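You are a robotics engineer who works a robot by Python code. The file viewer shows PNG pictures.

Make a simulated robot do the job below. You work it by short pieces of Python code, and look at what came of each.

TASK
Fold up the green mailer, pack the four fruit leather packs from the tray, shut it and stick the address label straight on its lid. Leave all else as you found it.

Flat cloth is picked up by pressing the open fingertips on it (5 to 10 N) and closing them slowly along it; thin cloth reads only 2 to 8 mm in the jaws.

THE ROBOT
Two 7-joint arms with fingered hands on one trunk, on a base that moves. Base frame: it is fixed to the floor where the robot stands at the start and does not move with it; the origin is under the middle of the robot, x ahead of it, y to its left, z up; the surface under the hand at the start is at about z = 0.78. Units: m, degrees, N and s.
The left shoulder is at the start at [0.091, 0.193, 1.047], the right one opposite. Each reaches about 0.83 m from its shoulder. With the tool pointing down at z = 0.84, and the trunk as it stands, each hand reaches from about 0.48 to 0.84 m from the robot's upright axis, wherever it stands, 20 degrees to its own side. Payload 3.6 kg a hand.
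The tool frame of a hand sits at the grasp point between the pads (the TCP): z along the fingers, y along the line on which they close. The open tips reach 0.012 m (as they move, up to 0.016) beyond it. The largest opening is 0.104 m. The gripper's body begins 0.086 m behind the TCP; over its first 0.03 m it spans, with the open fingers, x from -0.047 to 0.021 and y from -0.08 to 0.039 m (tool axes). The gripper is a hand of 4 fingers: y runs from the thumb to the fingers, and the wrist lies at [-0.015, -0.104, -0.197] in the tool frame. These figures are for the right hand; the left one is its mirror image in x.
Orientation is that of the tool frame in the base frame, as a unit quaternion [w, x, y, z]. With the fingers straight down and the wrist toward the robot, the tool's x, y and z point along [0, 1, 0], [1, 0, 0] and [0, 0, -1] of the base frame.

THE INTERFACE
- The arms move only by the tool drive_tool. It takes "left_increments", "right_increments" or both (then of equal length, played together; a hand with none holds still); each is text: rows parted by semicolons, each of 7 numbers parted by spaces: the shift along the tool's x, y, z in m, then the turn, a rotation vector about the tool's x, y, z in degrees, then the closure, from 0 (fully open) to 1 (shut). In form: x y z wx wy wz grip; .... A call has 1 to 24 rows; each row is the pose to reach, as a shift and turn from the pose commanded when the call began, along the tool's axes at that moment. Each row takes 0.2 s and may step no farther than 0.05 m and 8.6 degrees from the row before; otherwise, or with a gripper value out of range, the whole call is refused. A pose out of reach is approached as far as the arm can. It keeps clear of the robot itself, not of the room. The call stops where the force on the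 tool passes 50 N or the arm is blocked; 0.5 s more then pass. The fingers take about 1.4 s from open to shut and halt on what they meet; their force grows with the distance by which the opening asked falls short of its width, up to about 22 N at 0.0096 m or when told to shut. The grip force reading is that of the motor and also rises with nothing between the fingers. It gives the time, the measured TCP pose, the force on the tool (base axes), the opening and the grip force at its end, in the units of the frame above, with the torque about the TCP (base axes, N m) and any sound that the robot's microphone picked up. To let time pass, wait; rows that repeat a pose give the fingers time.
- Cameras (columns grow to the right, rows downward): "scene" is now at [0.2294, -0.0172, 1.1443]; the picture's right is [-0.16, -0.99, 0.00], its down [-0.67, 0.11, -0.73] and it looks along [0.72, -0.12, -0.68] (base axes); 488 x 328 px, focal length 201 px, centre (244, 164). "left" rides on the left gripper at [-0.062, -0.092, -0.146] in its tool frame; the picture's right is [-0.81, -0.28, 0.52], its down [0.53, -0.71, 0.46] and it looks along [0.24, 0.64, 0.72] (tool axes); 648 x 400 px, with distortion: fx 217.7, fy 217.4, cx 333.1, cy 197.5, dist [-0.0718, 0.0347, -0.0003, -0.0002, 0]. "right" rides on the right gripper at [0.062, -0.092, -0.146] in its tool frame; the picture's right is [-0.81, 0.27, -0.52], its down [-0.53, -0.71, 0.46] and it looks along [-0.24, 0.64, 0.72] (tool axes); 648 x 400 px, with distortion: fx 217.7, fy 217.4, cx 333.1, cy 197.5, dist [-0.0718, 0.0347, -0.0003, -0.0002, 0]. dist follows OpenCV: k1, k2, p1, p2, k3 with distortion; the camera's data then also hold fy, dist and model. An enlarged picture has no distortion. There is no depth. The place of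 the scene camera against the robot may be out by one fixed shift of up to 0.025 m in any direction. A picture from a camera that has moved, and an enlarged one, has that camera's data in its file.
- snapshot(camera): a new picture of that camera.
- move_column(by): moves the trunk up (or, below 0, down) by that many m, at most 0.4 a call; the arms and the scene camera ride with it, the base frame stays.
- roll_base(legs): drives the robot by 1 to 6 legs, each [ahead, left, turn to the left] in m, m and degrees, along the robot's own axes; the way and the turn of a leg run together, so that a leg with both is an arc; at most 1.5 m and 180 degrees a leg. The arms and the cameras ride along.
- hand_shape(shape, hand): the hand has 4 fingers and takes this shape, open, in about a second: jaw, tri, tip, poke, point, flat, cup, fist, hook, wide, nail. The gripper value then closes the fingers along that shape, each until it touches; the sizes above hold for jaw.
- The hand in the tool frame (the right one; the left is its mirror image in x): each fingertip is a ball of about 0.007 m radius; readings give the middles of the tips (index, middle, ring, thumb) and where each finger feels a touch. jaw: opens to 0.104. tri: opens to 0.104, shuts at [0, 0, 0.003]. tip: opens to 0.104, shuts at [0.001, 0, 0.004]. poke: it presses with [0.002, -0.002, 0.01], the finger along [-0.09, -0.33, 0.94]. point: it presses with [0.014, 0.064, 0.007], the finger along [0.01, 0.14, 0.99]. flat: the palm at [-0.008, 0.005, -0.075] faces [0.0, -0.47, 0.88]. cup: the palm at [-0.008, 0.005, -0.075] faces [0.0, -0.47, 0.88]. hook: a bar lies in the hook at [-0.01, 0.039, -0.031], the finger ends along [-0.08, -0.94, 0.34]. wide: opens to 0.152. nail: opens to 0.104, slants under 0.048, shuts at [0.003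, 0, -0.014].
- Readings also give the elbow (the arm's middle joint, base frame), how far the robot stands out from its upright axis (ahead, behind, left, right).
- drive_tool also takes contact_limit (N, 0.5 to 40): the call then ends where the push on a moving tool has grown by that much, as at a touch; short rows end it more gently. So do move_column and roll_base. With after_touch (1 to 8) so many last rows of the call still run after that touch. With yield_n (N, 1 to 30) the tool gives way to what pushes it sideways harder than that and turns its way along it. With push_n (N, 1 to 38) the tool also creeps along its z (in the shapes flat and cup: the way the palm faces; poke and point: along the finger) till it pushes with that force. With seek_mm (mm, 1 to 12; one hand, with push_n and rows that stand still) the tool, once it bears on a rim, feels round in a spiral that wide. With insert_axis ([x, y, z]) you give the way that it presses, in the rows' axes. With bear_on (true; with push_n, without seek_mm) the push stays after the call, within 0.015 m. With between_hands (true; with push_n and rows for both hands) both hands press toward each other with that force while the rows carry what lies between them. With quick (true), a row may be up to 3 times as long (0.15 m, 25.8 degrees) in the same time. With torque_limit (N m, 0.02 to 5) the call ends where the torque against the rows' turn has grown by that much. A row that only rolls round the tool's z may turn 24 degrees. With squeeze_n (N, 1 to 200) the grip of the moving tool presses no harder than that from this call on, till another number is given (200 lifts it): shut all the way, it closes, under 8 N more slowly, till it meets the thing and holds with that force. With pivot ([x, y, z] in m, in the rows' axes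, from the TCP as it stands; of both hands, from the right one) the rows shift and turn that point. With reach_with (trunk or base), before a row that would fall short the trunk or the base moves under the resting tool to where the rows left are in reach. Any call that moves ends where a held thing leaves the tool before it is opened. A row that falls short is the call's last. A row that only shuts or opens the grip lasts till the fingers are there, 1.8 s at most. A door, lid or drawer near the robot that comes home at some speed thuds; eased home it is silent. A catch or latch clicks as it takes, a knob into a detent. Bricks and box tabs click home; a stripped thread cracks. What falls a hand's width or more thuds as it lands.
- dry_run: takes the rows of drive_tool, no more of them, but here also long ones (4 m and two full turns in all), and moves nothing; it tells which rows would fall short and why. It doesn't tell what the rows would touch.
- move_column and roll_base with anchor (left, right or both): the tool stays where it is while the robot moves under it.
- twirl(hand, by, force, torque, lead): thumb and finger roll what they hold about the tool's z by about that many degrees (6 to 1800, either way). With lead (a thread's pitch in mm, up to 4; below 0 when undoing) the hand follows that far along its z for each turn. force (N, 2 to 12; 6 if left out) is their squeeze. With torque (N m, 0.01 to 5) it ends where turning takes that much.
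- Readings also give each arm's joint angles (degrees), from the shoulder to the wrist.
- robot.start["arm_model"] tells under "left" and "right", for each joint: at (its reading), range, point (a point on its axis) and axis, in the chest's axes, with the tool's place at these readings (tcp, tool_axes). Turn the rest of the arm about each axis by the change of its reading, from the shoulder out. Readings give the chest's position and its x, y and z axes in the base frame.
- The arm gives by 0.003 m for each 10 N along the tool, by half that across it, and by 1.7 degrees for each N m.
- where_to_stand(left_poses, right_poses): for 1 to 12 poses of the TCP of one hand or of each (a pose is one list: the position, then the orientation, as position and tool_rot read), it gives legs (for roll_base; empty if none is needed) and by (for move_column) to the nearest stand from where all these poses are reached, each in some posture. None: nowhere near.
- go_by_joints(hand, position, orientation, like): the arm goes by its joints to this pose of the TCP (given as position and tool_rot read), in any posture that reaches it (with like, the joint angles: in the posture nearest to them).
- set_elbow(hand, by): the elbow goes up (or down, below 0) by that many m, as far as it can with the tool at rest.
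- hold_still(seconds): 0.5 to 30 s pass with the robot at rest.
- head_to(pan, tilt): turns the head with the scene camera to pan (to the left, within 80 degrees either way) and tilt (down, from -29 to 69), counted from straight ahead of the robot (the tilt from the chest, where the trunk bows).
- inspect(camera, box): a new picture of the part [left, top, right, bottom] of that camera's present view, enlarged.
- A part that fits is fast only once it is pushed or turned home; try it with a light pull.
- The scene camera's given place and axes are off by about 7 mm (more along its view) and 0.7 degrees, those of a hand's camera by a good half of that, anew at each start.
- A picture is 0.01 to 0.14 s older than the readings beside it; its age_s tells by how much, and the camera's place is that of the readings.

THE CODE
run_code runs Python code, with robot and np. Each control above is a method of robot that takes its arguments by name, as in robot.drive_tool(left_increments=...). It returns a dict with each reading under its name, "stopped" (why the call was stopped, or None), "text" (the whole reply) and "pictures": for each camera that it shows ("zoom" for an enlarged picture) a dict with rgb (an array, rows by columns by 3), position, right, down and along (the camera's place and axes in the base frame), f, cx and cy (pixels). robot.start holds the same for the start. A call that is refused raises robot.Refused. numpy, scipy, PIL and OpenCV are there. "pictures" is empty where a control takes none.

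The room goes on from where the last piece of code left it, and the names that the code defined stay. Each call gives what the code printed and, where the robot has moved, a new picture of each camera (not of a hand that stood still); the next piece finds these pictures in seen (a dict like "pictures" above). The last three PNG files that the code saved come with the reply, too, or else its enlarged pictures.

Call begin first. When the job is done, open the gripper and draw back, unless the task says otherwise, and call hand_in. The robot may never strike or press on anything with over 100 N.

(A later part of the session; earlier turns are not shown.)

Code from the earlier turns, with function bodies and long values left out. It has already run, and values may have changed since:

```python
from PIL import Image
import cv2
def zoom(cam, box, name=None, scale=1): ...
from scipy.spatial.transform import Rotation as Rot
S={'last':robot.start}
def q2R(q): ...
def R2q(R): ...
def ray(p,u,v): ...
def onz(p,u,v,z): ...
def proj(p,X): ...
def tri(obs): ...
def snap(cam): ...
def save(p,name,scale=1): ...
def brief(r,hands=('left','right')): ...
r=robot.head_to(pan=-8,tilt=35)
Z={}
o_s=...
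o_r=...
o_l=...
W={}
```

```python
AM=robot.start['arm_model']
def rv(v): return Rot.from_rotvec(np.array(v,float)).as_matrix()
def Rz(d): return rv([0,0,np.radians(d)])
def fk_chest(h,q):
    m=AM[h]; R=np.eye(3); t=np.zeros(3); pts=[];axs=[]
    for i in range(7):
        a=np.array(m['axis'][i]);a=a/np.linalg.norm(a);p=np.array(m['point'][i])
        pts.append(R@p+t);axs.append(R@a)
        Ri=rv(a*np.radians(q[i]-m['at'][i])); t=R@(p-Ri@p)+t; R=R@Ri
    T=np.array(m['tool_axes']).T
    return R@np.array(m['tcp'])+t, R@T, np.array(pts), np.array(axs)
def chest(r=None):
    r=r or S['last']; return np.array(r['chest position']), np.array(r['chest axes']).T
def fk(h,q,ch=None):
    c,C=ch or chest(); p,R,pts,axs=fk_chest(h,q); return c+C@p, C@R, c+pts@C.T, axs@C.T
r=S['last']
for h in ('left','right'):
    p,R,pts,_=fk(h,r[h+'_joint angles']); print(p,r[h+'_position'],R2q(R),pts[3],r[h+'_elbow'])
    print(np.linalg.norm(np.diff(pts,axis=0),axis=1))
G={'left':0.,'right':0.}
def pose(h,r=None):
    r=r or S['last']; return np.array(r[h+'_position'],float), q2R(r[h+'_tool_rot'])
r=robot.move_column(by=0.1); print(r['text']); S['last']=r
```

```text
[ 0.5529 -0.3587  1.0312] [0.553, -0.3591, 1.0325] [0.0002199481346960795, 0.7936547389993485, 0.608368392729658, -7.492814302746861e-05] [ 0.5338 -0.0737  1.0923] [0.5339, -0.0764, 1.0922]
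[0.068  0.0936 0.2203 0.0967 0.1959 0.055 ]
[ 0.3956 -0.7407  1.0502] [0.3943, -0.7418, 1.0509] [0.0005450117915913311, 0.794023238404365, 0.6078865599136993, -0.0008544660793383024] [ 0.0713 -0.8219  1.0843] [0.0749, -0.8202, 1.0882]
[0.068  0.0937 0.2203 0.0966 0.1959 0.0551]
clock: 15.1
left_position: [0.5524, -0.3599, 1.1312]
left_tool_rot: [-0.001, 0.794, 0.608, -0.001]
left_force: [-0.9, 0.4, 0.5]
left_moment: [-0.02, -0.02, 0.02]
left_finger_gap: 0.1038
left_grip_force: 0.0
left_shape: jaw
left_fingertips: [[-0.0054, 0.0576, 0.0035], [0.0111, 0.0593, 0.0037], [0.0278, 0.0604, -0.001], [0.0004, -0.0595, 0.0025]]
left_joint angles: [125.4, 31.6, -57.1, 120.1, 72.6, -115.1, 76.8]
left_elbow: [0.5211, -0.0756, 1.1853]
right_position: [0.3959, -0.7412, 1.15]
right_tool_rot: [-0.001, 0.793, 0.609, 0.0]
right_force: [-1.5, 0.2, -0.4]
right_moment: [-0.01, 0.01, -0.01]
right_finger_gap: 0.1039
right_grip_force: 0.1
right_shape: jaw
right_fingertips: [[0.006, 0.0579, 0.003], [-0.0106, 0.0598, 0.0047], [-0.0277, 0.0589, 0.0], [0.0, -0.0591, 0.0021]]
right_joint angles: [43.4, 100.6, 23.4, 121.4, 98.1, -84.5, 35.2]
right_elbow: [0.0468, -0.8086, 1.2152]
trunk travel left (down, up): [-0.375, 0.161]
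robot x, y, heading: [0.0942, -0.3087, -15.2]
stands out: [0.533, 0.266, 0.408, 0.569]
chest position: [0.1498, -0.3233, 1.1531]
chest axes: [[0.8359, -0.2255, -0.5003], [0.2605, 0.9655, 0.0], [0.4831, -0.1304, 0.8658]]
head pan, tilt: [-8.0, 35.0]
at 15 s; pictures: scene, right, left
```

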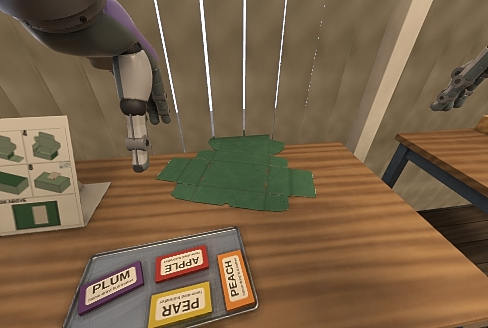

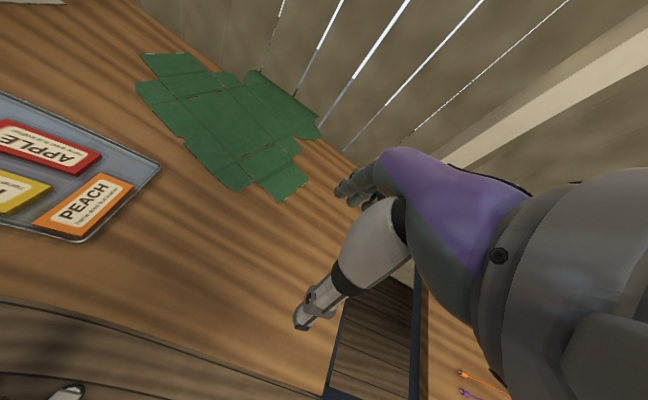

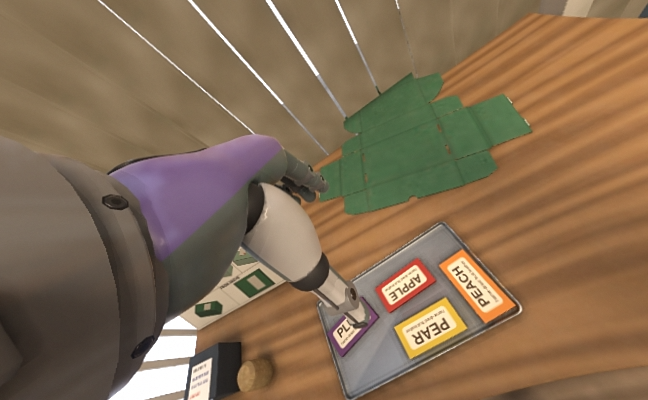

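```python
TH=-14.8
RT=Rz(TH)
def T(a,b,z): return RT@np.array([a,b,z],float)
def toT(X): return RT.T@np.array(X,float)
R0=np.array([[0,1,0],[1,0,0],[0,0,-1.]]).T
def ori(yaw=0,pitch=0,roll=0,base=None):
    return (RT if base is None else base)@Rz(yaw)@rv([0,-np.radians(pitch),0])@rv([np.radians(roll),0,0])@R0
def ang(Ra,Rb): return np.degrees(np.linalg.norm(Rot.from_matrix(Ra.T@Rb).as_rotvec()))
def slerp(Ra,Rb,s): return Ra@rv(Rot.from_matrix(Ra.T@Rb).as_rotvec()*s)
def rowtxt(p0,Ra,way):
    out=[]
    for p,R,g in way:
        d=Ra.T@(p-p0); w=np.degrees(Rot.from_matrix(Ra.T@R).as_rotvec())
        out.append(' '.join(f'{x:.5f}' for x in d)+' '+' '.join(f'{x:.3f}' for x in w)+f' {g:.4f}')
    return '; '.join(out)
def drive(ways,quiet=False,**kw):
    """ways: {hand:[(p,R,g),...]} absolute; equal lengths"""
    args={}
    for h,w in ways.items():
        p0,Ra=pose(h); args[h+'_increments']=rowtxt(p0,Ra,w)
    r=robot.drive_tool(**args,**kw); S['last']=r
    for h,w in ways.items(): G[h]=w[-1][2]
    if not quiet or r['stopped']: rep(r,list(ways))
    return r
def rep(r,hs):
    for h in hs:
        print(f"[{r['clock']}] {h[0].upper()} T={toT(r[h+'_position'])} F={np.round(toT(r[h+'_force']),1)} gap={r[h+'_finger_gap']} gf={r[h+'_grip_force']} J={np.round(r[h+'_joint angles']).astype(int).tolist()}", ('STOP '+str(r['stopped'])) if r['stopped'] else '')
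    ex=[f"{k}: {r[k]}" for k in r if k not in robot.start]
    if ex: print('   ',' | '.join(ex))
def path(tg,step=0.04,astep=7.5,minrows=1):
    """tg: {hand:[(p,R,g),..]} keyframes (same count); returns interpolated rows"""
    cur={h:(*pose(h),G[h]) for h in tg}; ways={h:[] for h in tg}
    for i in range(len(next(iter(tg.values())))):
        n=minrows; nx={}
        for h in tg:
            p,R,g=tg[h][i]; c=cur[h]
            nx[h]=(c[0] if p is None else np.array(p,float), c[1] if R is None else R, c[2] if g is None else g)
            n=max(n,int(np.ceil(np.linalg.norm(nx[h][0]-c[0])/step-1e-6)),int(np.ceil(ang(c[1],nx[h][1])/astep-1e-6)))
        for h in tg:
            c=cur[h];e=nx[h]
            for j in range(1,n+1):
                s=j/n; ways[h].append((c[0]+(e[0]-c[0])*s,slerp(c[1],e[1],s),c[2]+(e[2]-c[2])*s))
            cur[h]=e
    return ways
def run(ways,quiet=False,**kw):
    n=len(next(iter(ways.values())))
    for i in range(0,n,24):
        r=drive({h:w[i:i+24] for h,w in ways.items()},quiet=True,**kw)
        if r['stopped']: return r
        bad=[h for h,w in ways.items() if np.linalg.norm(pose(h)[0]-w[min(i+23,n-1)][0])>0.02]
        if bad and not ('push_n' in kw): print('SHORT',bad); rep(r,list(ways)); return r
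    if not quiet: rep(r,list(ways))
    return r
def go(h,p=None,R=None,g=None,step=0.04,astep=7.5,minrows=1,**kw):
    return run(path({h:[(p,R,g)]},step,astep,minrows),**kw)
def shape(h,s):
    r=robot.hand_shape(shape=s,hand=h); S['last']=r; G[h]=0.; print(h,s,r[h+'_fingertips'],r[h+'_finger_gap']); return r
def head(pan,tilt): S['last']=robot.head_to(pan=pan,tilt=tilt)
def lookat(X):
    r=S['last']; x,y,hd=r['robot x, y, heading']; c,C=chest()
    o=c+C@np.array([0.06,0,0.15]); d=np.array(X)-o
    pan=np.degrees(np.arctan2(d[1],d[0]))-hd; tilt=np.degrees(np.arctan2(-d[2],np.hypot(d[0],d[1])))
    head(float(np.clip(pan,-79,79)),float(np.clip(tilt,-28,68)))
def zat(cam,X,half,name=None,scale=2):
    p=snap(cam); u,v=proj(p,X)[0]; H,Wd=p['rgb'].shape[:2]; hw=half; hh=half*H/Wd
    return zoom(cam,[max(0,u-hw),max(0,v-hh),min(Wd,u+hw),min(H,v+hh)],name,scale)
print(toT(pose('left')[0]),toT(pose('right')[0]))
go('left',T(0.68,-0.05,1.05),ori(-10,10))
go('right',T(0.72,-0.42,1.02),ori(60,20))
shape('right','nail')
go('right',g=0.65)
print(S['last']['right_fingertips'])
zat('scene',pose('right')[0],45,'a.png')
zat('right',pose('right')[0],70,'b.png')
```

```text
[ 0.626  -0.2069  1.1312] [ 0.5721 -0.6155  1.15  ]
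[16.5] L T=[ 0.6799 -0.0496  1.0513] F=[ 0.6 -0.6  0.2] gap=0.1038 gf=0.1 J=[107, 70, -59, 127, 64, -75, 47] 
    left joints allow a turn about the tool's z of: [200.0, -130.0]
[18.8] R T=[ 0.721  -0.4186  1.0185] F=[0.1 0.1 0. ] gap=0.1039 gf=0.1 J=[-33, 121, 58, 102, 140, -30, -47] 
    right joints allow a turn about the tool's z of: [30.0, -90.0]
right nail [[-0.0003, 0.0574, 0.0029], [-0.0088, -0.0026, -0.0433], [-0.0242, -0.0072, -0.0518], [0.0, -0.0591, 0.0021]] 0.0988
[21.8] R T=[ 0.7212 -0.4191  1.0185] F=[-0.4 -0.3 -0.1] gap=0.0358 gf=0.1 J=[-33, 121, 58, 103, 140, -30, -47] 
    left_mean force: [-0.15, 0.08, 0.06] | right_mean force: [-0.11, 0.12, -0.05] | right joints allow a turn about the tool's z of: [30.0, -90.0]
[[0.0008, 0.0248, -0.0122], [-0.0084, -0.0041, -0.0473], [-0.0246, -0.0071, -0.0551], [0.0014, -0.0258, -0.015]]
at 22 s; pictures: scene, right, left, a.png, b.png
```

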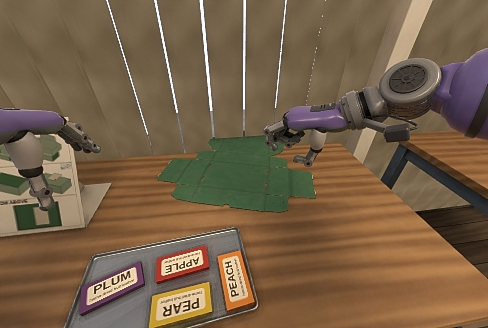

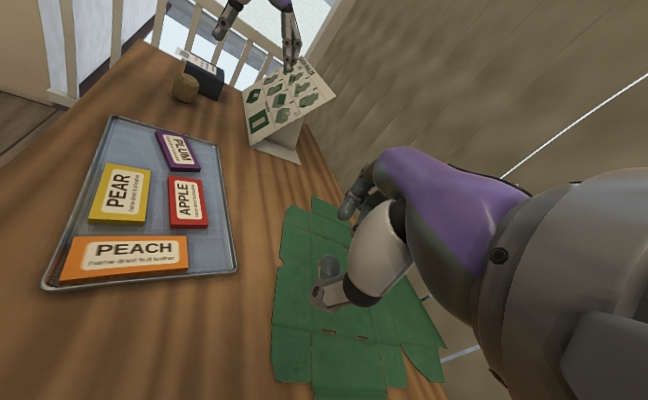

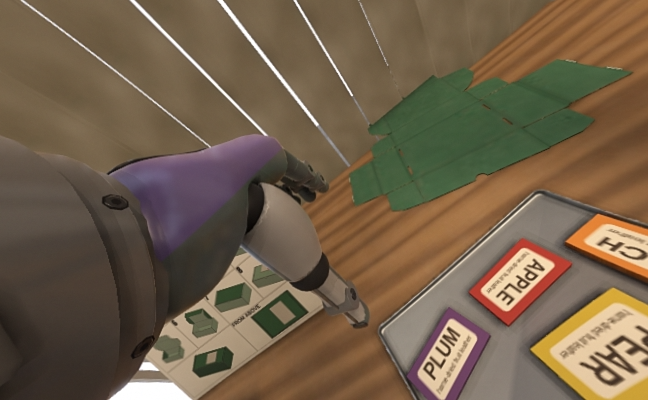

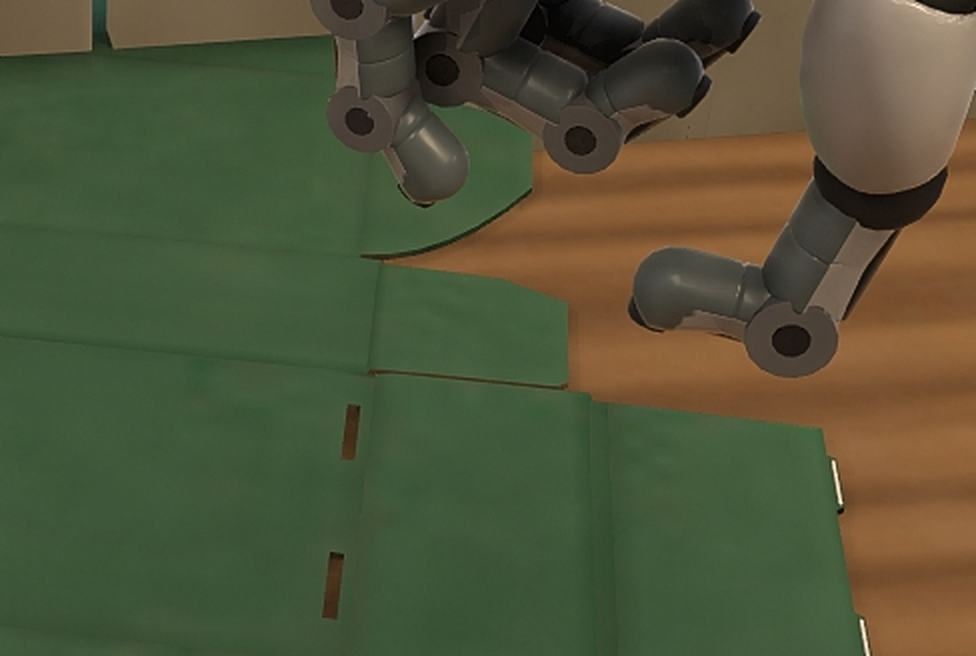

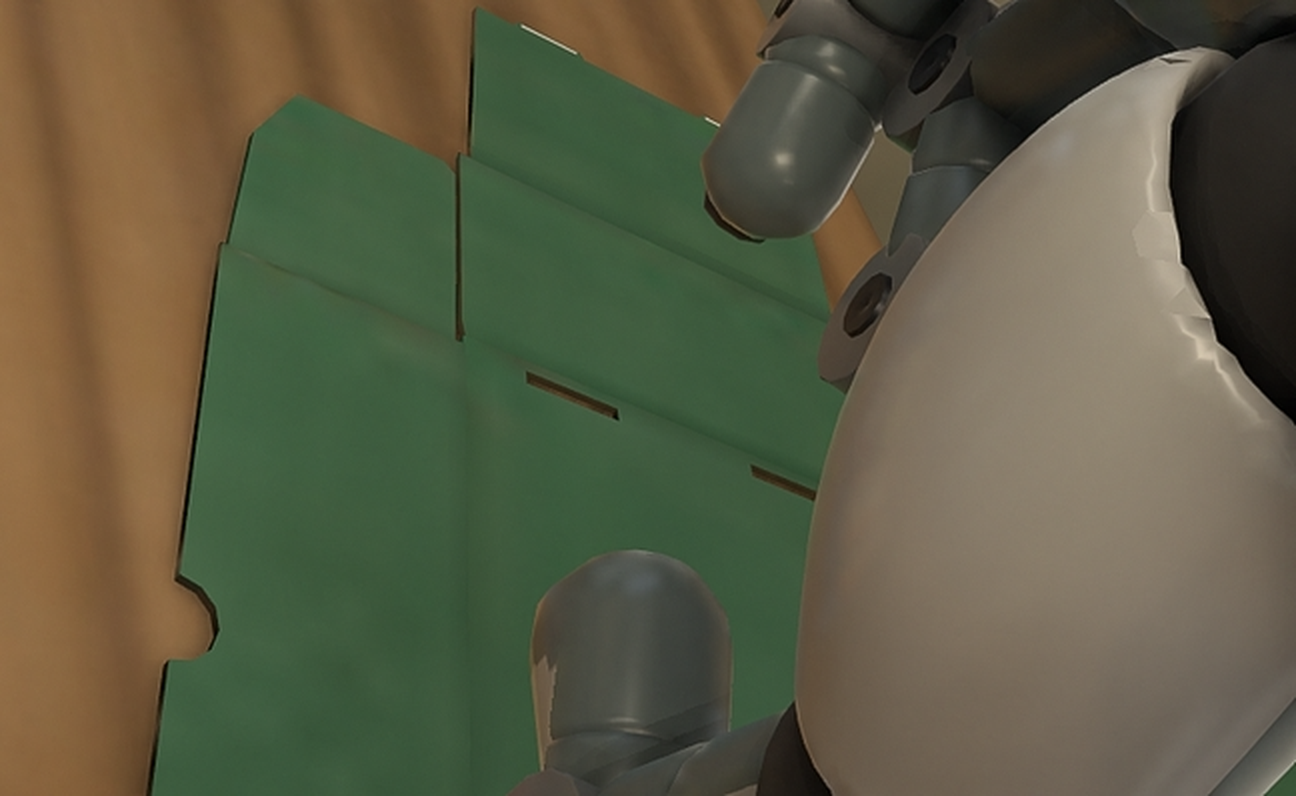

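```python
shape('right','jaw')
CAL=[]
packC=onz(snap('scene'),190,280,0.795); print(toT(packC))
def grab(cam,X=None,rad=0.15):
    X=packC if X is None else X
    p=snap(cam); H,Wd=p['rgb'].shape[:2]
    cs=[X+np.array([dx,dy,0]) for dx in(-rad*0.7,rad*0.7) for dy in(-rad,rad)]
    uv=proj(p,np.array(cs)); l,t=uv.min(0); r_,b=uv.max(0)
    box=[max(0,l),max(0,t),min(Wd,r_),min(H,b)]
    if box[2]-box[0]<20 or box[3]-box[1]<20: print('not in view',cam); return
    z=zoom(cam,box); z['cam']=cam; z['hd']=S['last']['robot x, y, heading'][2]; CAL.append(z); return z
for pan,tilt in [(-8,35),(10,55),(35,50),(-25,55),(10,30),(0,68)]:
    head(pan,tilt); grab('scene')
head(-8,40)
grab('right');grab('left')
for p_,o_ in [((0.62,-0.45,0.95),(30,10,0)),((0.55,-0.42,0.92),(0,0,0)),((0.50,-0.36,0.95),(-25,0,0)),((0.6,-0.38,1.0),(10,-15,10)),((0.58,-0.42,0.93),(15,25,-15))]:
    go('right',T(*p_),ori(*o_),quiet=True); grab('right')
go('right',T(0.62,-0.58,0.98),ori(10,10))
for p_,o_ in [((0.64,-0.05,0.95),(-30,10,0)),((0.58,-0.08,0.92),(0,0,0)),((0.55,-0.13,0.95),(25,0,0)),((0.62,-0.1,1.0),(-10,-15,-10)),((0.62,-0.05,0.95),(-60,15,0)),((0.6,-0.06,0.95),(-15,25,15))]:
    go('left',T(*p_),ori(*o_),quiet=True); grab('left')
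print(len(CAL))
def sheet(ps,name,w=320,cols=5):
    ims=[Image.fromarray(p['rgb'] if isinstance(p,dict) else p) for p in ps]; h=int(w*0.65); rows=(len(ims)+cols-1)//cols
    o=Image.new('RGB',(cols*w,rows*h))
    for i,im in enumerate(ims):
        s=min(w/im.width,h/im.height); o.paste(im.resize((int(im.width*s),int(im.height*s)),Image.LANCZOS),((i%cols)*w,(i//cols)*h))
    o.save(name)
sheet(CAL,'a.png',280)
```

```text
right jaw [[0.0067, 0.0566, 0.0021], [-0.0105, 0.0562, 0.0043], [-0.0272, 0.0506, 0.0019], [0.0018, -0.0592, 0.0021]] 0.0963
[ 0.6173 -0.2035  0.795 ]
SHORT ['right']
[34.2] R T=[ 0.6143 -0.452   0.9489] F=[ 0.  -0.1 -0.2] gap=0.102 gf=0.0 J=[4, 146, 1, 139, 164, 21, -36] 
    right hand out of reach, approached as far as the arm can: row 1 (row 1: joint 2, 5 at its end (1 is at the shoulder); short by 0.011 m and 5.0 degrees) | right joints allow a turn about the tool's z of: [0.0, -220.0]
SHORT ['right']
[34.6] R T=[ 0.6124 -0.4502  0.9501] F=[-0.4 -0.3  0.1] gap=0.102 gf=0.0 J=[4, 147, 0, 139, 164, 21, -36] 
    right hand out of reach, approached as far as the arm can: row 1 (row 1: joint 2, 5 at its end (1 is at the shoulder); short by 0.018 m and 6.0 degrees) | right joints allow a turn about the tool's z of: [0.0, -220.0]
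SHORT ['right']
[35.0] R T=[ 0.6127 -0.4493  0.9506] F=[-0.1 -0.2 -0.1] gap=0.102 gf=0.1 J=[4, 146, 1, 139, 164, 21, -36] 
    right hand out of reach, approached as far as the arm can: row 1 (row 1: joint 2, 5 at its end (1 is at the shoulder); short by 0.016 m and 6.0 degrees) | right joints allow a turn about the tool's z of: [0.0, -220.0]
SHORT ['right']
[35.4] R T=[ 0.6114 -0.4498  0.951 ] F=[ 0.7  0.2 -0.4] gap=0.102 gf=0.0 J=[4, 147, 0, 139, 164, 22, -36] 
    right hand out of reach, approached as far as the arm can: row 1 (row 1: joint 2, 5 at its end (1 is at the shoulder); short by 0.011 m and 6.0 degrees) | right joints allow a turn about the tool's z of: [0.0, -220.0]
[36.7] R T=[ 0.6196 -0.5785  0.98  ] F=[ 0.3 -0.7  0.5] gap=0.102 gf=0.1 J=[19, 144, -21, 134, 156, 14, -25] 
    right joints allow a turn about the tool's z of: [0.0, -210.0]
SHORT ['left']
[39.4] L T=[ 0.5907 -0.0801  0.9247] F=[ 0.7 -0.5  1. ] gap=0.1038 gf=0.0 J=[93, 72, -67, 144, 48, -79, 69] 
    left hand out of reach, approached as far as the arm can: row 1 (row 1: joint 4 at its end (1 is at the shoulder); short by 0.018 m and 7.0 degrees) | left joints allow a turn about the tool's z of: [240.0, 0.0]
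19
at 44 s; pictures: scene, right, left, a.png
```

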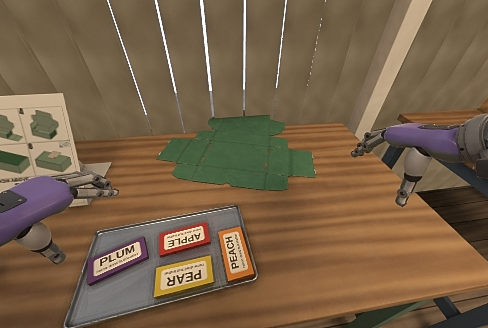

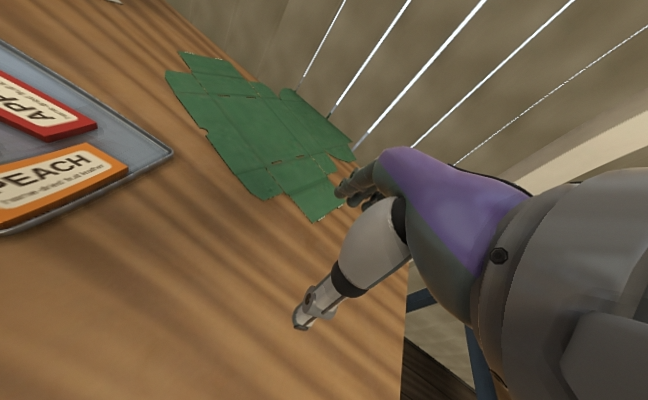

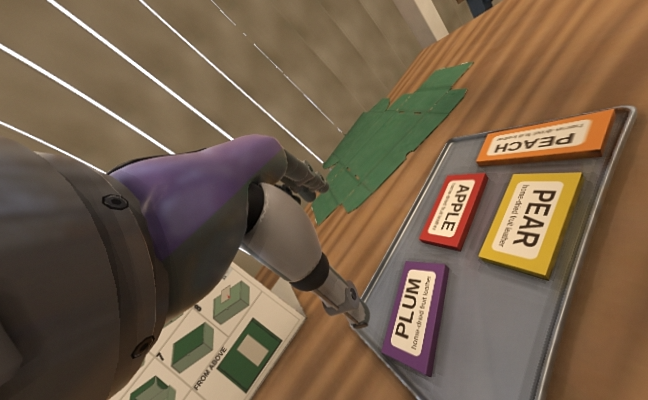

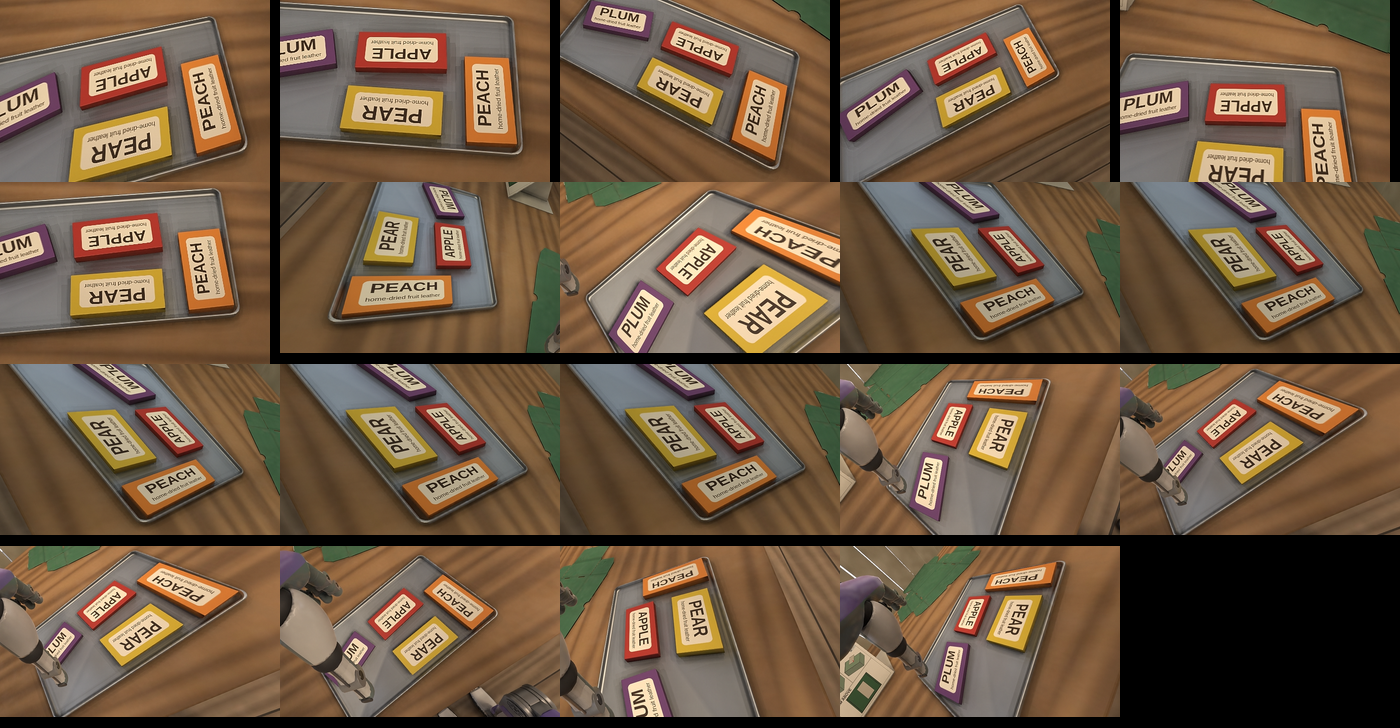

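```python
from scipy.optimize import least_squares
LIM=np.array(AM['left']['range'])
def ik(h,p,R,q0,ch=None,iters=60,center=0.02):
    c,C=ch or chest(); pt=C.T@(np.array(p)-c); Rt=C.T@R; q=np.array(q0,float)
    mid=LIM.mean(1); half=(LIM[:,1]-LIM[:,0])/2
    for it in range(iters):
        pe,Re,pts,axs=fk_chest(h,q)
        e=np.r_[pt-pe,0.25*Rot.from_matrix(Rt@Re.T).as_rotvec()]
        J=np.vstack([np.cross(axs,pe-pts).T,0.25*axs.T])
        Ji=J.T@np.linalg.inv(J@J.T+1e-4*np.eye(6))
        u=(q-mid)/half; gq=-(u**5)*center*10*(it<iters-8)
        dq=Ji@e+(np.eye(7)-Ji@J)@gq
        m=np.abs(dq).max()
        if m>0.3: dq*=0.3/m
        q=np.clip(q+np.degrees(dq),LIM[:,0],LIM[:,1])
    pe,Re,pts,_=fk_chest(h,q)
    err=np.linalg.norm(pt-pe)+0.003*ang(Re,Rt)
    return q,err,float(np.minimum(q-LIM[:,0],LIM[:,1]-q).min()),c+C@pts[3]
QN=[60,50,-20,100,70,-50,30]
def ikall(h,p,R,ch=None,n=10,show=True):
    rng=np.random.default_rng(0); out=[]
    for i in range(n):
        q0=QN if i==0 else LIM[:,0]+(LIM[:,1]-LIM[:,0])*(0.15+0.7*rng.random(7))
        q,e,m,el=ik(h,p,R,q0,ch)
        if e<0.003 and not any(np.abs(q-o[0]).max()<25 for o in out): out.append((q,m,el))
    if show:
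        for q,m,el in out: print('  ',np.round(q).astype(int).tolist(),'margin',round(m),'elbow',np.round(toT(el),2))
    return out
import time; t0=time.time()
ikall('right',T(0.7,-0.5,0.95),ori(10,10)); print(time.time()-t0)
r=robot.set_elbow(hand='right',by=-0.25); S['last']=r; rep(r,['right']); print(toT(r['right_elbow']))
```

```text
[76, 64, -43, 124, 48, -70, 42] margin 20 elbow [ 0.37 -0.74  1.05]
   [89, 68, -59, 124, -131, 64, -132] margin 20 elbow [ 0.37 -0.75  1.09]
   [56, 12, 7, 124, 22, -105, -4] margin 10 elbow [ 0.41 -0.53  0.89]
   [57, 8, 10, 124, -161, 106, 172] margin 0 elbow [ 0.41 -0.52  0.88]
   [-22, 117, 41, 124, 48, -42, 72] margin 20 elbow [ 0.38 -0.74  1.23]
   [-19, 119, 37, 124, -133, 40, -106] margin 20 elbow [ 0.38 -0.73  1.24]
0.5981776714324951
[44.7] R T=[ 0.6196 -0.5781  0.9802] F=[-0.5  1.3  0.4] gap=0.102 gf=0.2 J=[19, 144, -21, 134, 157, 14, -25] 
    right hand out of reach, approached as far as the arm can: row 1
[ 0.3134 -0.6581  1.3842]
at 45 s; pictures: scene
```

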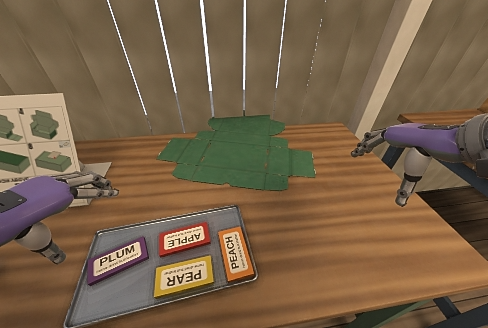

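```python
def goj(h,p,R,like=None):
    if like is None:
        like=ik(h,p,R,QN)[0]
    r=robot.go_by_joints(hand=h,position=[float(x) for x in p],orientation=R2q(R),like=[float(x) for x in like]); S['last']=r; rep(r,[h]); return r
go('right',T(0.68,-0.58,1.03))
goj('right',T(0.7,-0.55,1.03),ori(10,15),[76,64,-43,124,48,-70,42])
print(toT(S['last']['right_elbow']))
```

```text
[45.6] R T=[ 0.6795 -0.5814  1.0295] F=[-0.3  0.7  0.1] gap=0.102 gf=0.1 J=[17, 147, -12, 121, 159, 1, -20] 
    right joints allow a turn about the tool's z of: [0.0, -190.0]
[48.4] R T=[ 0.6993 -0.5506  1.0305] F=[-0.3 -0.3 -0.6] gap=0.102 gf=0.0 J=[80, 72, -33, 123, 61, -68, 35] 
[ 0.3434 -0.7574  1.0897]
at 48 s; pictures: scene, right
```

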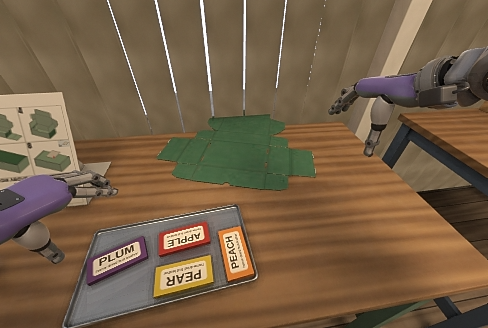

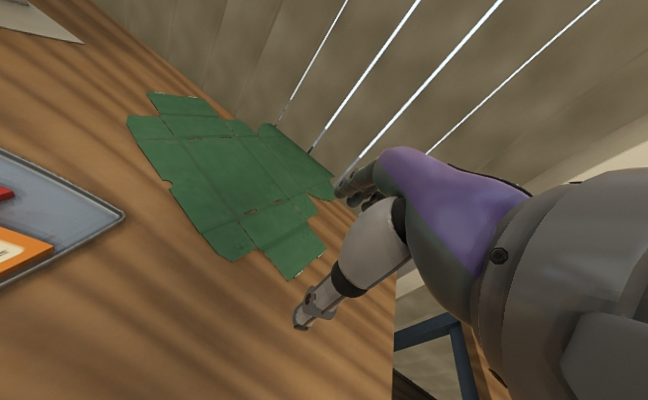

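```python
del CAL[10:13]
go('left',T(0.68,0.05,1.0),ori(-15,15),quiet=True)
for p_,o_ in [((0.68,-0.36,0.93),(0,0,0)),((0.66,-0.30,0.98),(-15,0,0)),((0.7,-0.34,1.0),(20,-15,10)),((0.70,-0.36,0.93),(50,10,0)),((0.66,-0.35,0.93),(15,25,15))]:
    go('right',T(*p_),ori(*o_),quiet=True); grab('right')
go('right',T(0.7,-0.55,1.0),ori(10,15))
RES=0.0003
def rect(p,z,a0,a1,b0,b1,res=RES):
    A,B=np.meshgrid(np.arange(a1,a0,-res),np.arange(b1,b0,-res),indexing='ij')
    X=np.stack([A,B,np.full_like(A,z)],-1).reshape(-1,3)@RT.T
    uv=proj(p,X).reshape(*A.shape,2).astype(np.float32)
    return cv2.remap(p['rgb'],uv[...,0]-0.5,uv[...,1]-0.5,cv2.INTER_CUBIC),uv
sift=cv2.SIFT_create(contrastThreshold=0.03)
FE=[]
for p in CAL:
    im,uv=rect(p,0.795,0.48,0.76,0.03,0.03-0.42) if False else rect(p,0.795,0.48,0.76,-0.39,0.03)
    g=cv2.cvtColor(im,cv2.COLOR_RGB2GRAY); kp,de=sift.detectAndCompute(g,None); FE.append((im,uv,kp,de))
sheet([f[0] for f in FE],'a.png',280)
```

```text
[59.2] R T=[ 0.6987 -0.5499  1.0027] F=[-0.3 -0.4 -0.1] gap=0.102 gf=0.1 J=[81, 76, -43, 124, 57, -60, 39] 
    right joints allow a turn about the tool's z of: [130.0, -200.0]
at 59 s; pictures: scene, right, left, a.png
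```

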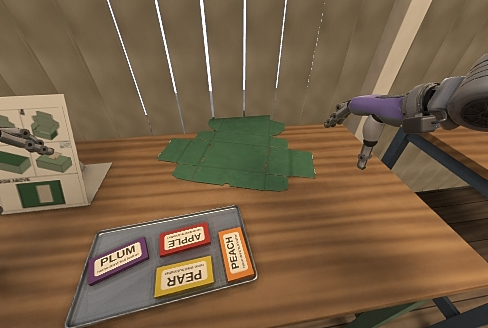

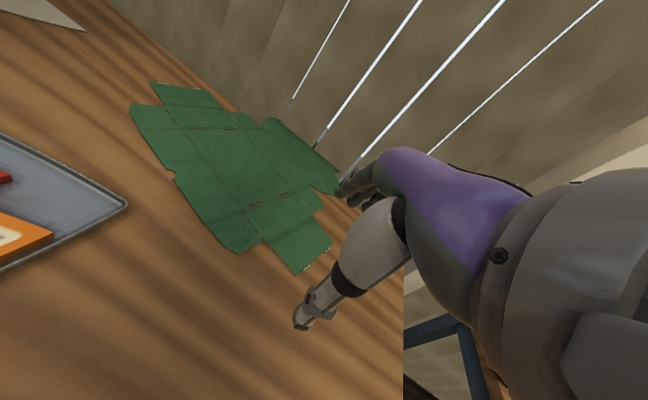

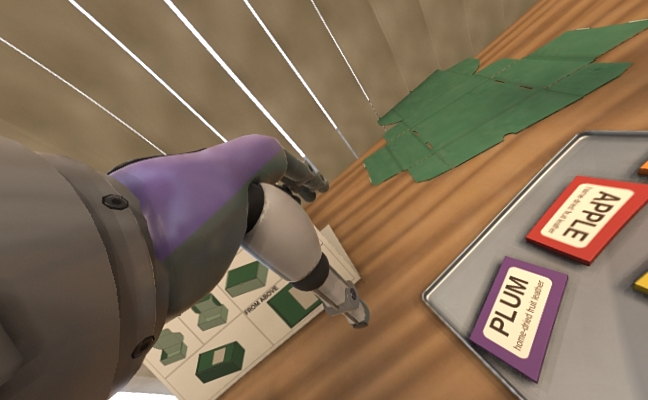

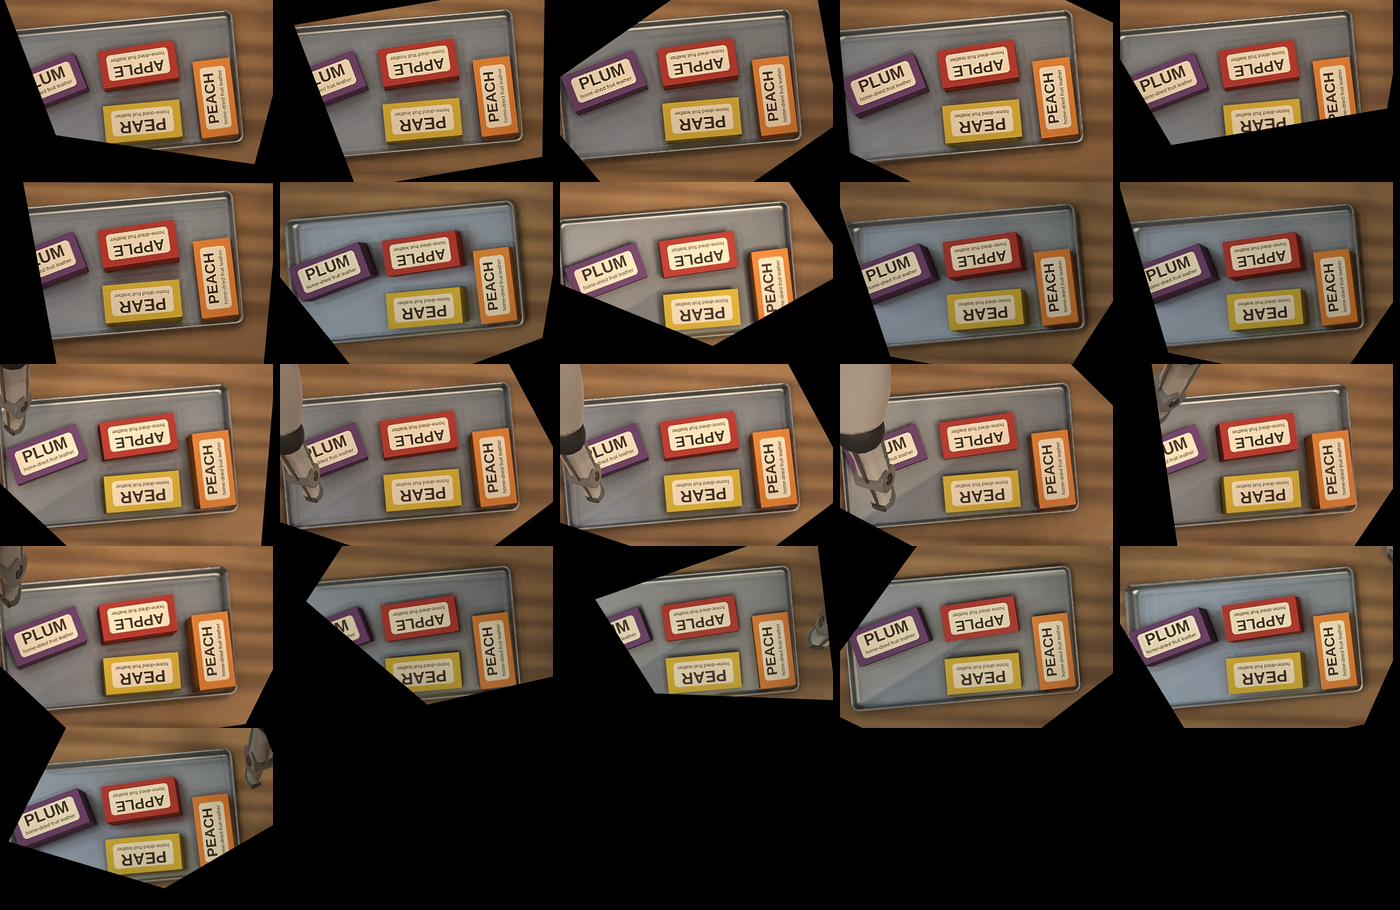

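```python
ref=10
gs=[cv2.cvtColor(f[0],cv2.COLOR_RGB2GRAY) for f in FE]
sc=FE[0][0].shape[1]/273.
cent=[(35,91),(60,81),(122,75),(152,71),(126,128),(158,127),(212,88),(214,120)]
OBS=[]
for j,(cx,cy) in enumerate(cent):
    cx=int(cx*sc);cy=int(cy*sc);hs=55
    tp=gs[ref][cy-hs:cy+hs+1,cx-hs:cx+hs+1]
    for i,g in enumerate(gs):
        x0=max(0,cx-hs-90);y0=max(0,cy-hs-90)
        m=cv2.matchTemplate(g[y0:cy+hs+90,x0:cx+hs+90],tp,cv2.TM_CCOEFF_NORMED)
        _,mx,_,(x,y)=cv2.minMaxLoc(m)
        if mx>0.85 and 0<x<m.shape[1]-1 and 0<y<m.shape[0]-1:
            dx=0.5*(m[y,x-1]-m[y,x+1])/(m[y,x-1]-2*m[y,x]+m[y,x+1]); dy=0.5*(m[y-1,x]-m[y+1,x])/(m[y-1,x]-2*m[y,x]+m[y+1,x])
            X=T(0.76-(y0+y+dy+hs)*RES,0.03-(x0+x+dx+hs)*RES,0.795)
            OBS.append((i,j,*proj(CAL[i],X)[0],X))
print(len(OBS))
CI={'scene':0,'left':1,'right':2}
def corr(p,cam,x,hd):
    M=np.array([p['right'],p['down'],p['along']]).T; k=CI[cam]*6
    q=dict(p); pos=np.array(p['position'])+M@x[k:k+3]
    if cam=='scene': pos=pos+Rz(hd)@x[18:21]
    M=M@rv(x[k+3:k+6]); q['position']=pos; q['right'],q['down'],q['along']=M.T; return q
def resid(x):
    cs=[corr(p,p['cam'],x,p['hd']) for p in CAL]; out=[]
    for i,j,u,v,_ in OBS:
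        X=x[21+3*j:24+3*j]; d=np.linalg.norm(X-cs[i]['position'])
        out+=list((proj(cs[i],X)[0]-[u,v])/cs[i]['f']*d/0.0005)
    sig=np.r_[[.006]*3,[.012]*3,[.004]*3,[.007]*3,[.004]*3,[.007]*3,[.015]*3]
    return np.r_[out,x[:21]/sig]
x0=np.r_[np.zeros(21),np.concatenate([[o[4] for o in OBS if o[1]==j and o[0]==ref][0] for j in range(8)])]
sol=least_squares(resid,x0,loss='soft_l1',x_scale=0.01)
XC=sol.x[:21].copy(); print(XC[:18].reshape(3,6),XC[18:]); rr=resid(sol.x)[:-21]*0.5
print('rms mm',np.sqrt((rr**2).mean()),np.abs(rr).max()); print(np.array([toT(x) for x in sol.x[21:].reshape(-1,3)]))
for i in range(len(CAL)): print(i,CAL[i]['cam'],np.round(np.mean([rr[2*k:2*k+2] for k,o in enumerate(OBS) if o[0]==i],0),2),end='; ')
```

```text
152
[[-0.0073 -0.0006  0.002  -0.008   0.0079 -0.0008]
 [-0.0008  0.0046  0.0001  0.0095  0.0006 -0.0082]
 [ 0.0022 -0.0031 -0.0049 -0.0015  0.0014  0.0005]] [-0.0055 -0.0013 -0.0045]
rms mm 0.6674694570525305 3.085295652144747
[[ 0.6193 -0.0232  0.7965]
 [ 0.635  -0.0611  0.7963]
 [ 0.6448 -0.1566  0.7962]
 [ 0.651  -0.2028  0.7961]
 [ 0.5637 -0.1627  0.7958]
 [ 0.5653 -0.2119  0.7958]
 [ 0.6254 -0.2952  0.7962]
 [ 0.5764 -0.2986  0.7962]]
0 scene [0.12 0.09]; 1 scene [-0.09 -0.05]; 2 scene [-0.07  0.  ]; 3 scene [-0.08 -0.05]; 4 scene [ 0.12 -0.03]; 5 scene [0.02 0.05]; 6 right [ 0.11 -0.35]; 7 left [-0.08 -0.02]; 8 right [-0.2  -0.24]; 9 right [-0.32  0.13]; 10 left [-0.81 -0.06]; 11 left [1.6  1.14]; 12 left [-0.15  0.69]; 13 left [ 0.53 -0.39]; 14 left [-0.64  0.21]; 15 left [ 0.27 -0.95]; 16 right [1.02 0.06]; 17 right [-1.7   0.13]; 18 right [0.64 0.05]; 19 right [1.78 0.13]; 20 right [-0.82  0.14];
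at 59 s; pictures: none, as the robot has not moved
```

```python
def hd(): return S['last']['robot x, y, heading'][2]
def snap(cam):
    return corr(robot.snapshot(camera=cam)['pictures'][cam],cam,XC,hd())
def zoom(cam, box, name=None, scale=1):
    r=robot.inspect(camera=cam, box=[int(b) for b in box]); p=corr(r['pictures']['zoom'],cam,XC,hd())
    if name: save(p,name,scale)
    return p
def roll(legs,**kw):
    r=robot.roll_base(legs=legs,**kw); S['last']=r; x,y,h_=r['robot x, y, heading']; print('base T',toT([x,y,0])[:2],h_-TH,r['stopped']); return r
def stand(a,b,yaw=0,**kw):
    x,y,h_=S['last']['robot x, y, heading']; d=Rz(h_).T@(T(a,b,0)-[x,y,0]); dt=TH+yaw-h_
    legs=[[float(d[0]),float(d[1]),0.]]
    if abs(dt)>2: legs.append([0.,0.,float(dt)])
    return roll(legs,**kw)
def topview(p,z,a0,a1,b0,b1,res=0.001,name='a.png',grid=0.05):
    im,_=rect(p,z,a0,a1,b0,b1,res); im=im.copy()
    for a in np.arange(np.ceil(a0/grid)*grid,a1,grid):
        y=int((a1-a)/res); cv2.line(im,(0,y),(12,y),(255,255,255),1); cv2.putText(im,f'{a:.2f}',(14,y+4),0,0.4,(255,255,255),1)
        for b in np.arange(np.ceil(b0/grid)*grid,b1,grid): cv2.circle(im,(int((b1-b)/res),y),1,(255,255,255),-1)
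    for b in np.arange(np.ceil(b0/grid)*grid,b1,grid):
        x=int((b1-b)/res); cv2.line(im,(x,0),(x,12),(255,255,255),1); cv2.putText(im,f'{b:.2f}',(x-18,26),0,0.4,(255,255,255),1)
    if name: save(im,name)
    return im
go('left',T(0.66,0.05,1.08),ori(-15,15),quiet=True)
stand(0.26,-0.45)
head(0,40)
p=zoom('scene',[0,60,488,328])
topview(p,0.782,0.45,1.35,-1.0,0.1);
```

```text
base T [ 0.2593 -0.4465] -0.09999999999999964 None
at 64 s; pictures: scene, right, left, a.png
```

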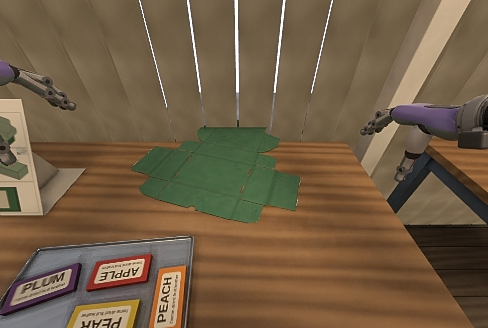

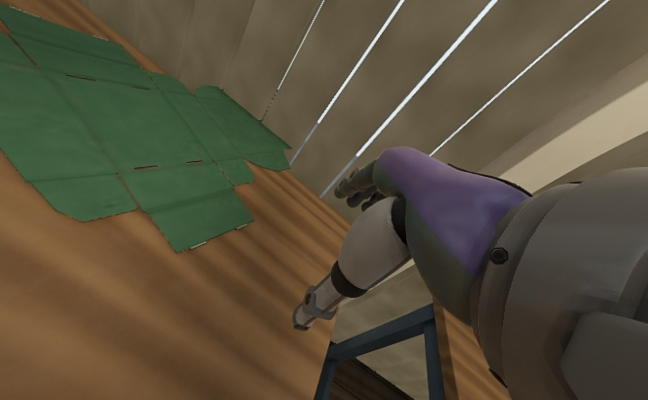

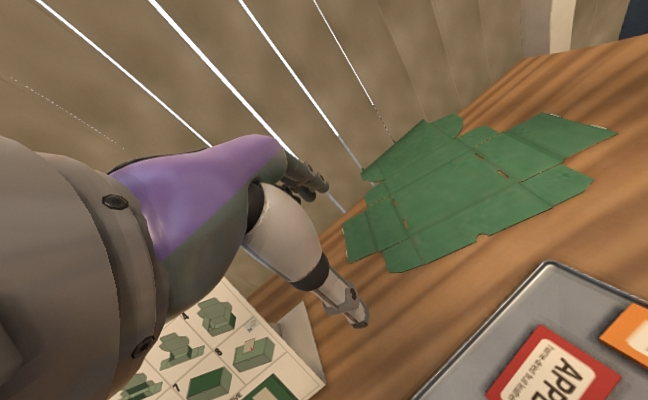

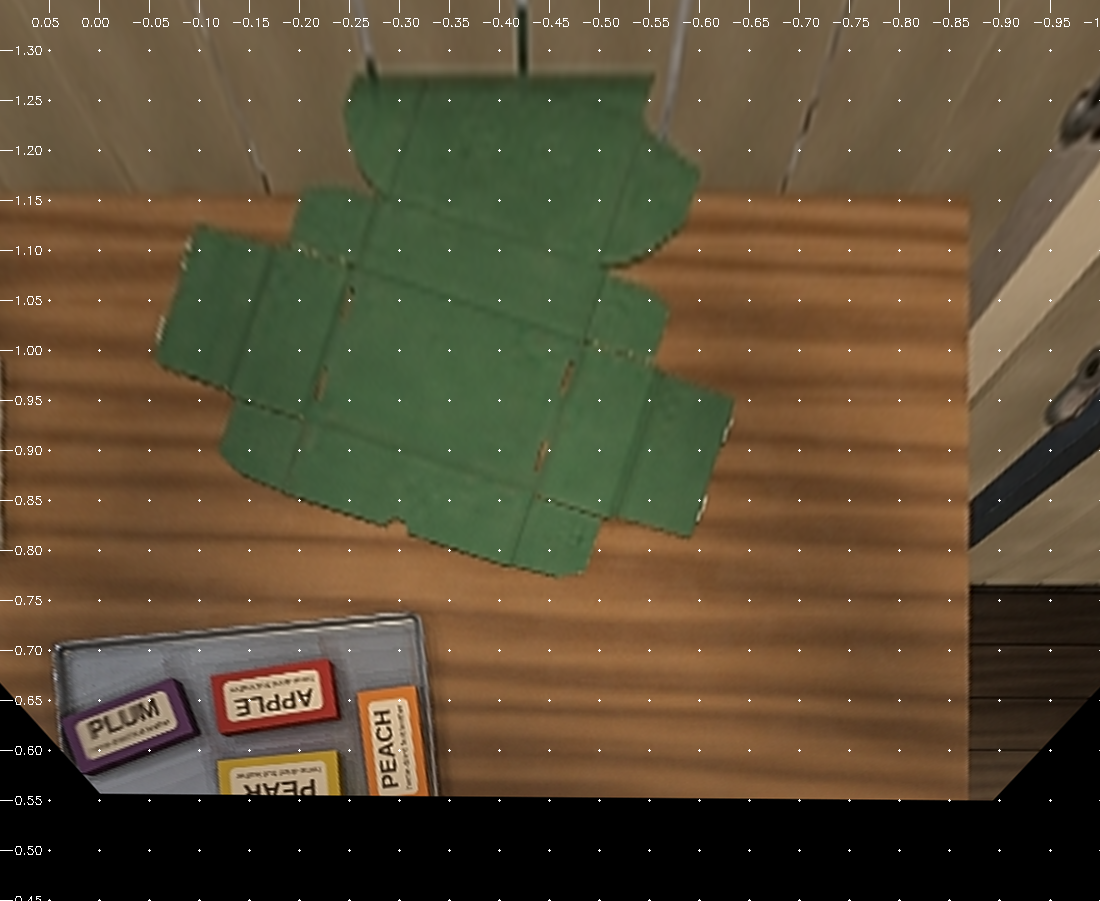

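```python
def tips(h,r=None):
    r=r or S['last']; p,R=pose(h,r); return p+np.array(r[h+'_fingertips'])@R.T
def touch(h,d,lim=3,step=0.004,**kw):
    p,R=pose(h); return go(h,p+np.array(d),step=step,contact_limit=lim,**kw)
go('right',T(0.88,-0.72,0.83),ori(0,0))
r=touch('right',[0,0,-0.06]); print(tips('right')[:,2]-0.007); print(r['text'])
```

```text
[65.2] R T=[ 0.8799 -0.7206  0.8312] F=[-0.1  0.1  0.4] gap=0.102 gf=0.1 J=[80, 49, -54, 89, 45, -62, 35] 
    right joints allow a turn about the tool's z of: [120.0, -90.0]
[68.0] R T=[ 0.8817 -0.7211  0.7913] F=[ 0.4 -0.9  1.2] gap=0.1018 gf=0.1 J=[77, 48, -54, 86, 42, -57, 36] STOP stopped in row 12 (right hand): the force on the tool changed by as much as was asked; the commanded pose now lies on the row's line, as far along as the tool got
    right_touch: [None, [-0.0089, 0.0624, 0.0107], None, None] | right joints allow a turn about the tool's z of: [110.0, -80.0] | stopped in row 12 (right hand): the force on the tool changed by as much as was asked; the commanded pose now lies on the row's line, as far along as the tool got
[0.7811 0.78   0.7849 0.7823]
clock: 68.0
left_position: [0.6944, -0.3105, 1.0796]
left_tool_rot: [0.113, 0.857, 0.498, 0.066]
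left_force: [0.3, 0.2, -0.4]
left_moment: [-0.02, -0.02, 0.03]
left_finger_gap: 0.1038
left_grip_force: 0.1
left_shape: jaw
left_fingertips: [[-0.0054, 0.0576, 0.0035], [0.0111, 0.0593, 0.0037], [0.0278, 0.0604, -0.001], [0.0004, -0.0595, 0.0025]]
left_joint angles: [87.8, 90.6, -39.4, 122.1, 83.0, -56.4, 21.6]
left_elbow: [0.3639, -0.0358, 1.1586]
right_position: [0.6682, -0.9224, 0.7913]
right_tool_rot: [0.002, 0.793, 0.609, 0.002]
right_force: [0.2, -1.0, 1.2]
right_moment: [0.01, -0.05, -0.02]
right_finger_gap: 0.1018
right_grip_force: 0.1
right_shape: jaw
right_fingertips: [[0.0062, 0.0579, 0.0035], [-0.0112, 0.0591, 0.0046], [-0.0276, 0.0588, -0.0003], [0.0, -0.0589, 0.0017]]
right_touch: [-, [-0.0089, 0.0624, 0.0107], -, -]
right_joint angles: [76.7, 47.5, -54.3, 85.6, 42.1, -57.2, 35.5]
right_elbow: [0.2733, -0.9553, 1.007]
right joints allow a turn about the tool's z of: [110.0, -80.0]
trunk travel left (down, up): [-0.382, 0.154]
robot x, y, heading: [0.1367, -0.4982, -14.9]
stands out: [0.698, 0.264, 0.569, 0.483]
chest position: [0.1927, -0.5115, 1.1582]
chest axes: [[0.8397, -0.2251, -0.4942], [0.2589, 0.9659, -0.0001], [0.4773, -0.1279, 0.8694]]
head pan, tilt: [0.0, 40.0]
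stopped in row 12 (right hand): the force on the tool changed by as much as was asked; the commanded pose now lies on the row's line, as far along as the tool got
at 68 s; pictures: scene, right
```

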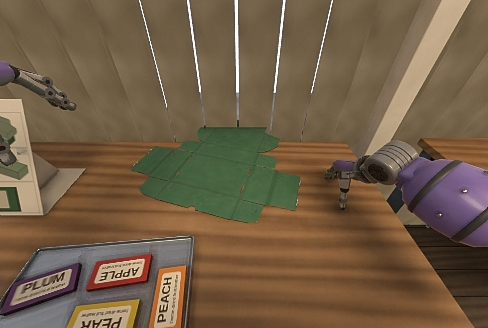

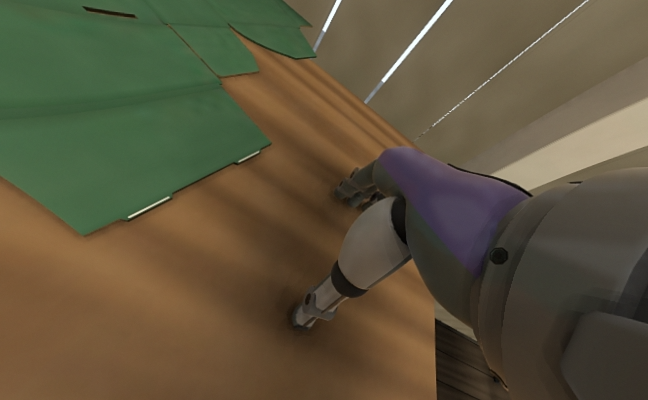

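```python
zr=zoom('right',[0,100,290,260],'a.png',2)
go('right',T(0.88,-0.72,0.85),quiet=True)
go('right',T(0.965,-0.347,0.85),ori(0,0),quiet=True)
go('right',T(0.965,-0.347,0.808),quiet=True)
r=touch('right',[0,0,-0.03]); print(tips('right')[:,2]-0.007)
```

```text
SHORT ['right']
[72.2] R T=[ 0.9649 -0.349   0.8492] F=[-0.5 -0.9  0.1] gap=0.1017 gf=0.0 J=[106, -23, -63, 10, 33, -53, 41] 
    right hand out of reach, approached as far as the arm can: row 1 (row 1: joint 2 at its end (1 is at the shoulder); short by 0.021 m and 0.0 degrees) | right joints allow a turn about the tool's z of: [0.0, 0.0]
[73.5] R T=[ 0.9634 -0.3504  0.8376] F=[-0.1  0.2  0.6] gap=0.1017 gf=0.0 J=[105, -22, -69, 12, 37, -53, 43] 
    right hand out of reach, approached as far as the arm can: row 4 (row 4: joint 2 at its end (1 is at the shoulder); short by 0.004 m and 0.0 degrees) | right joints allow a turn about the tool's z of: [0.0, -30.0]
[0.8269 0.8259 0.8309 0.829 ]
at 73 s; pictures: scene, right, a.png
```

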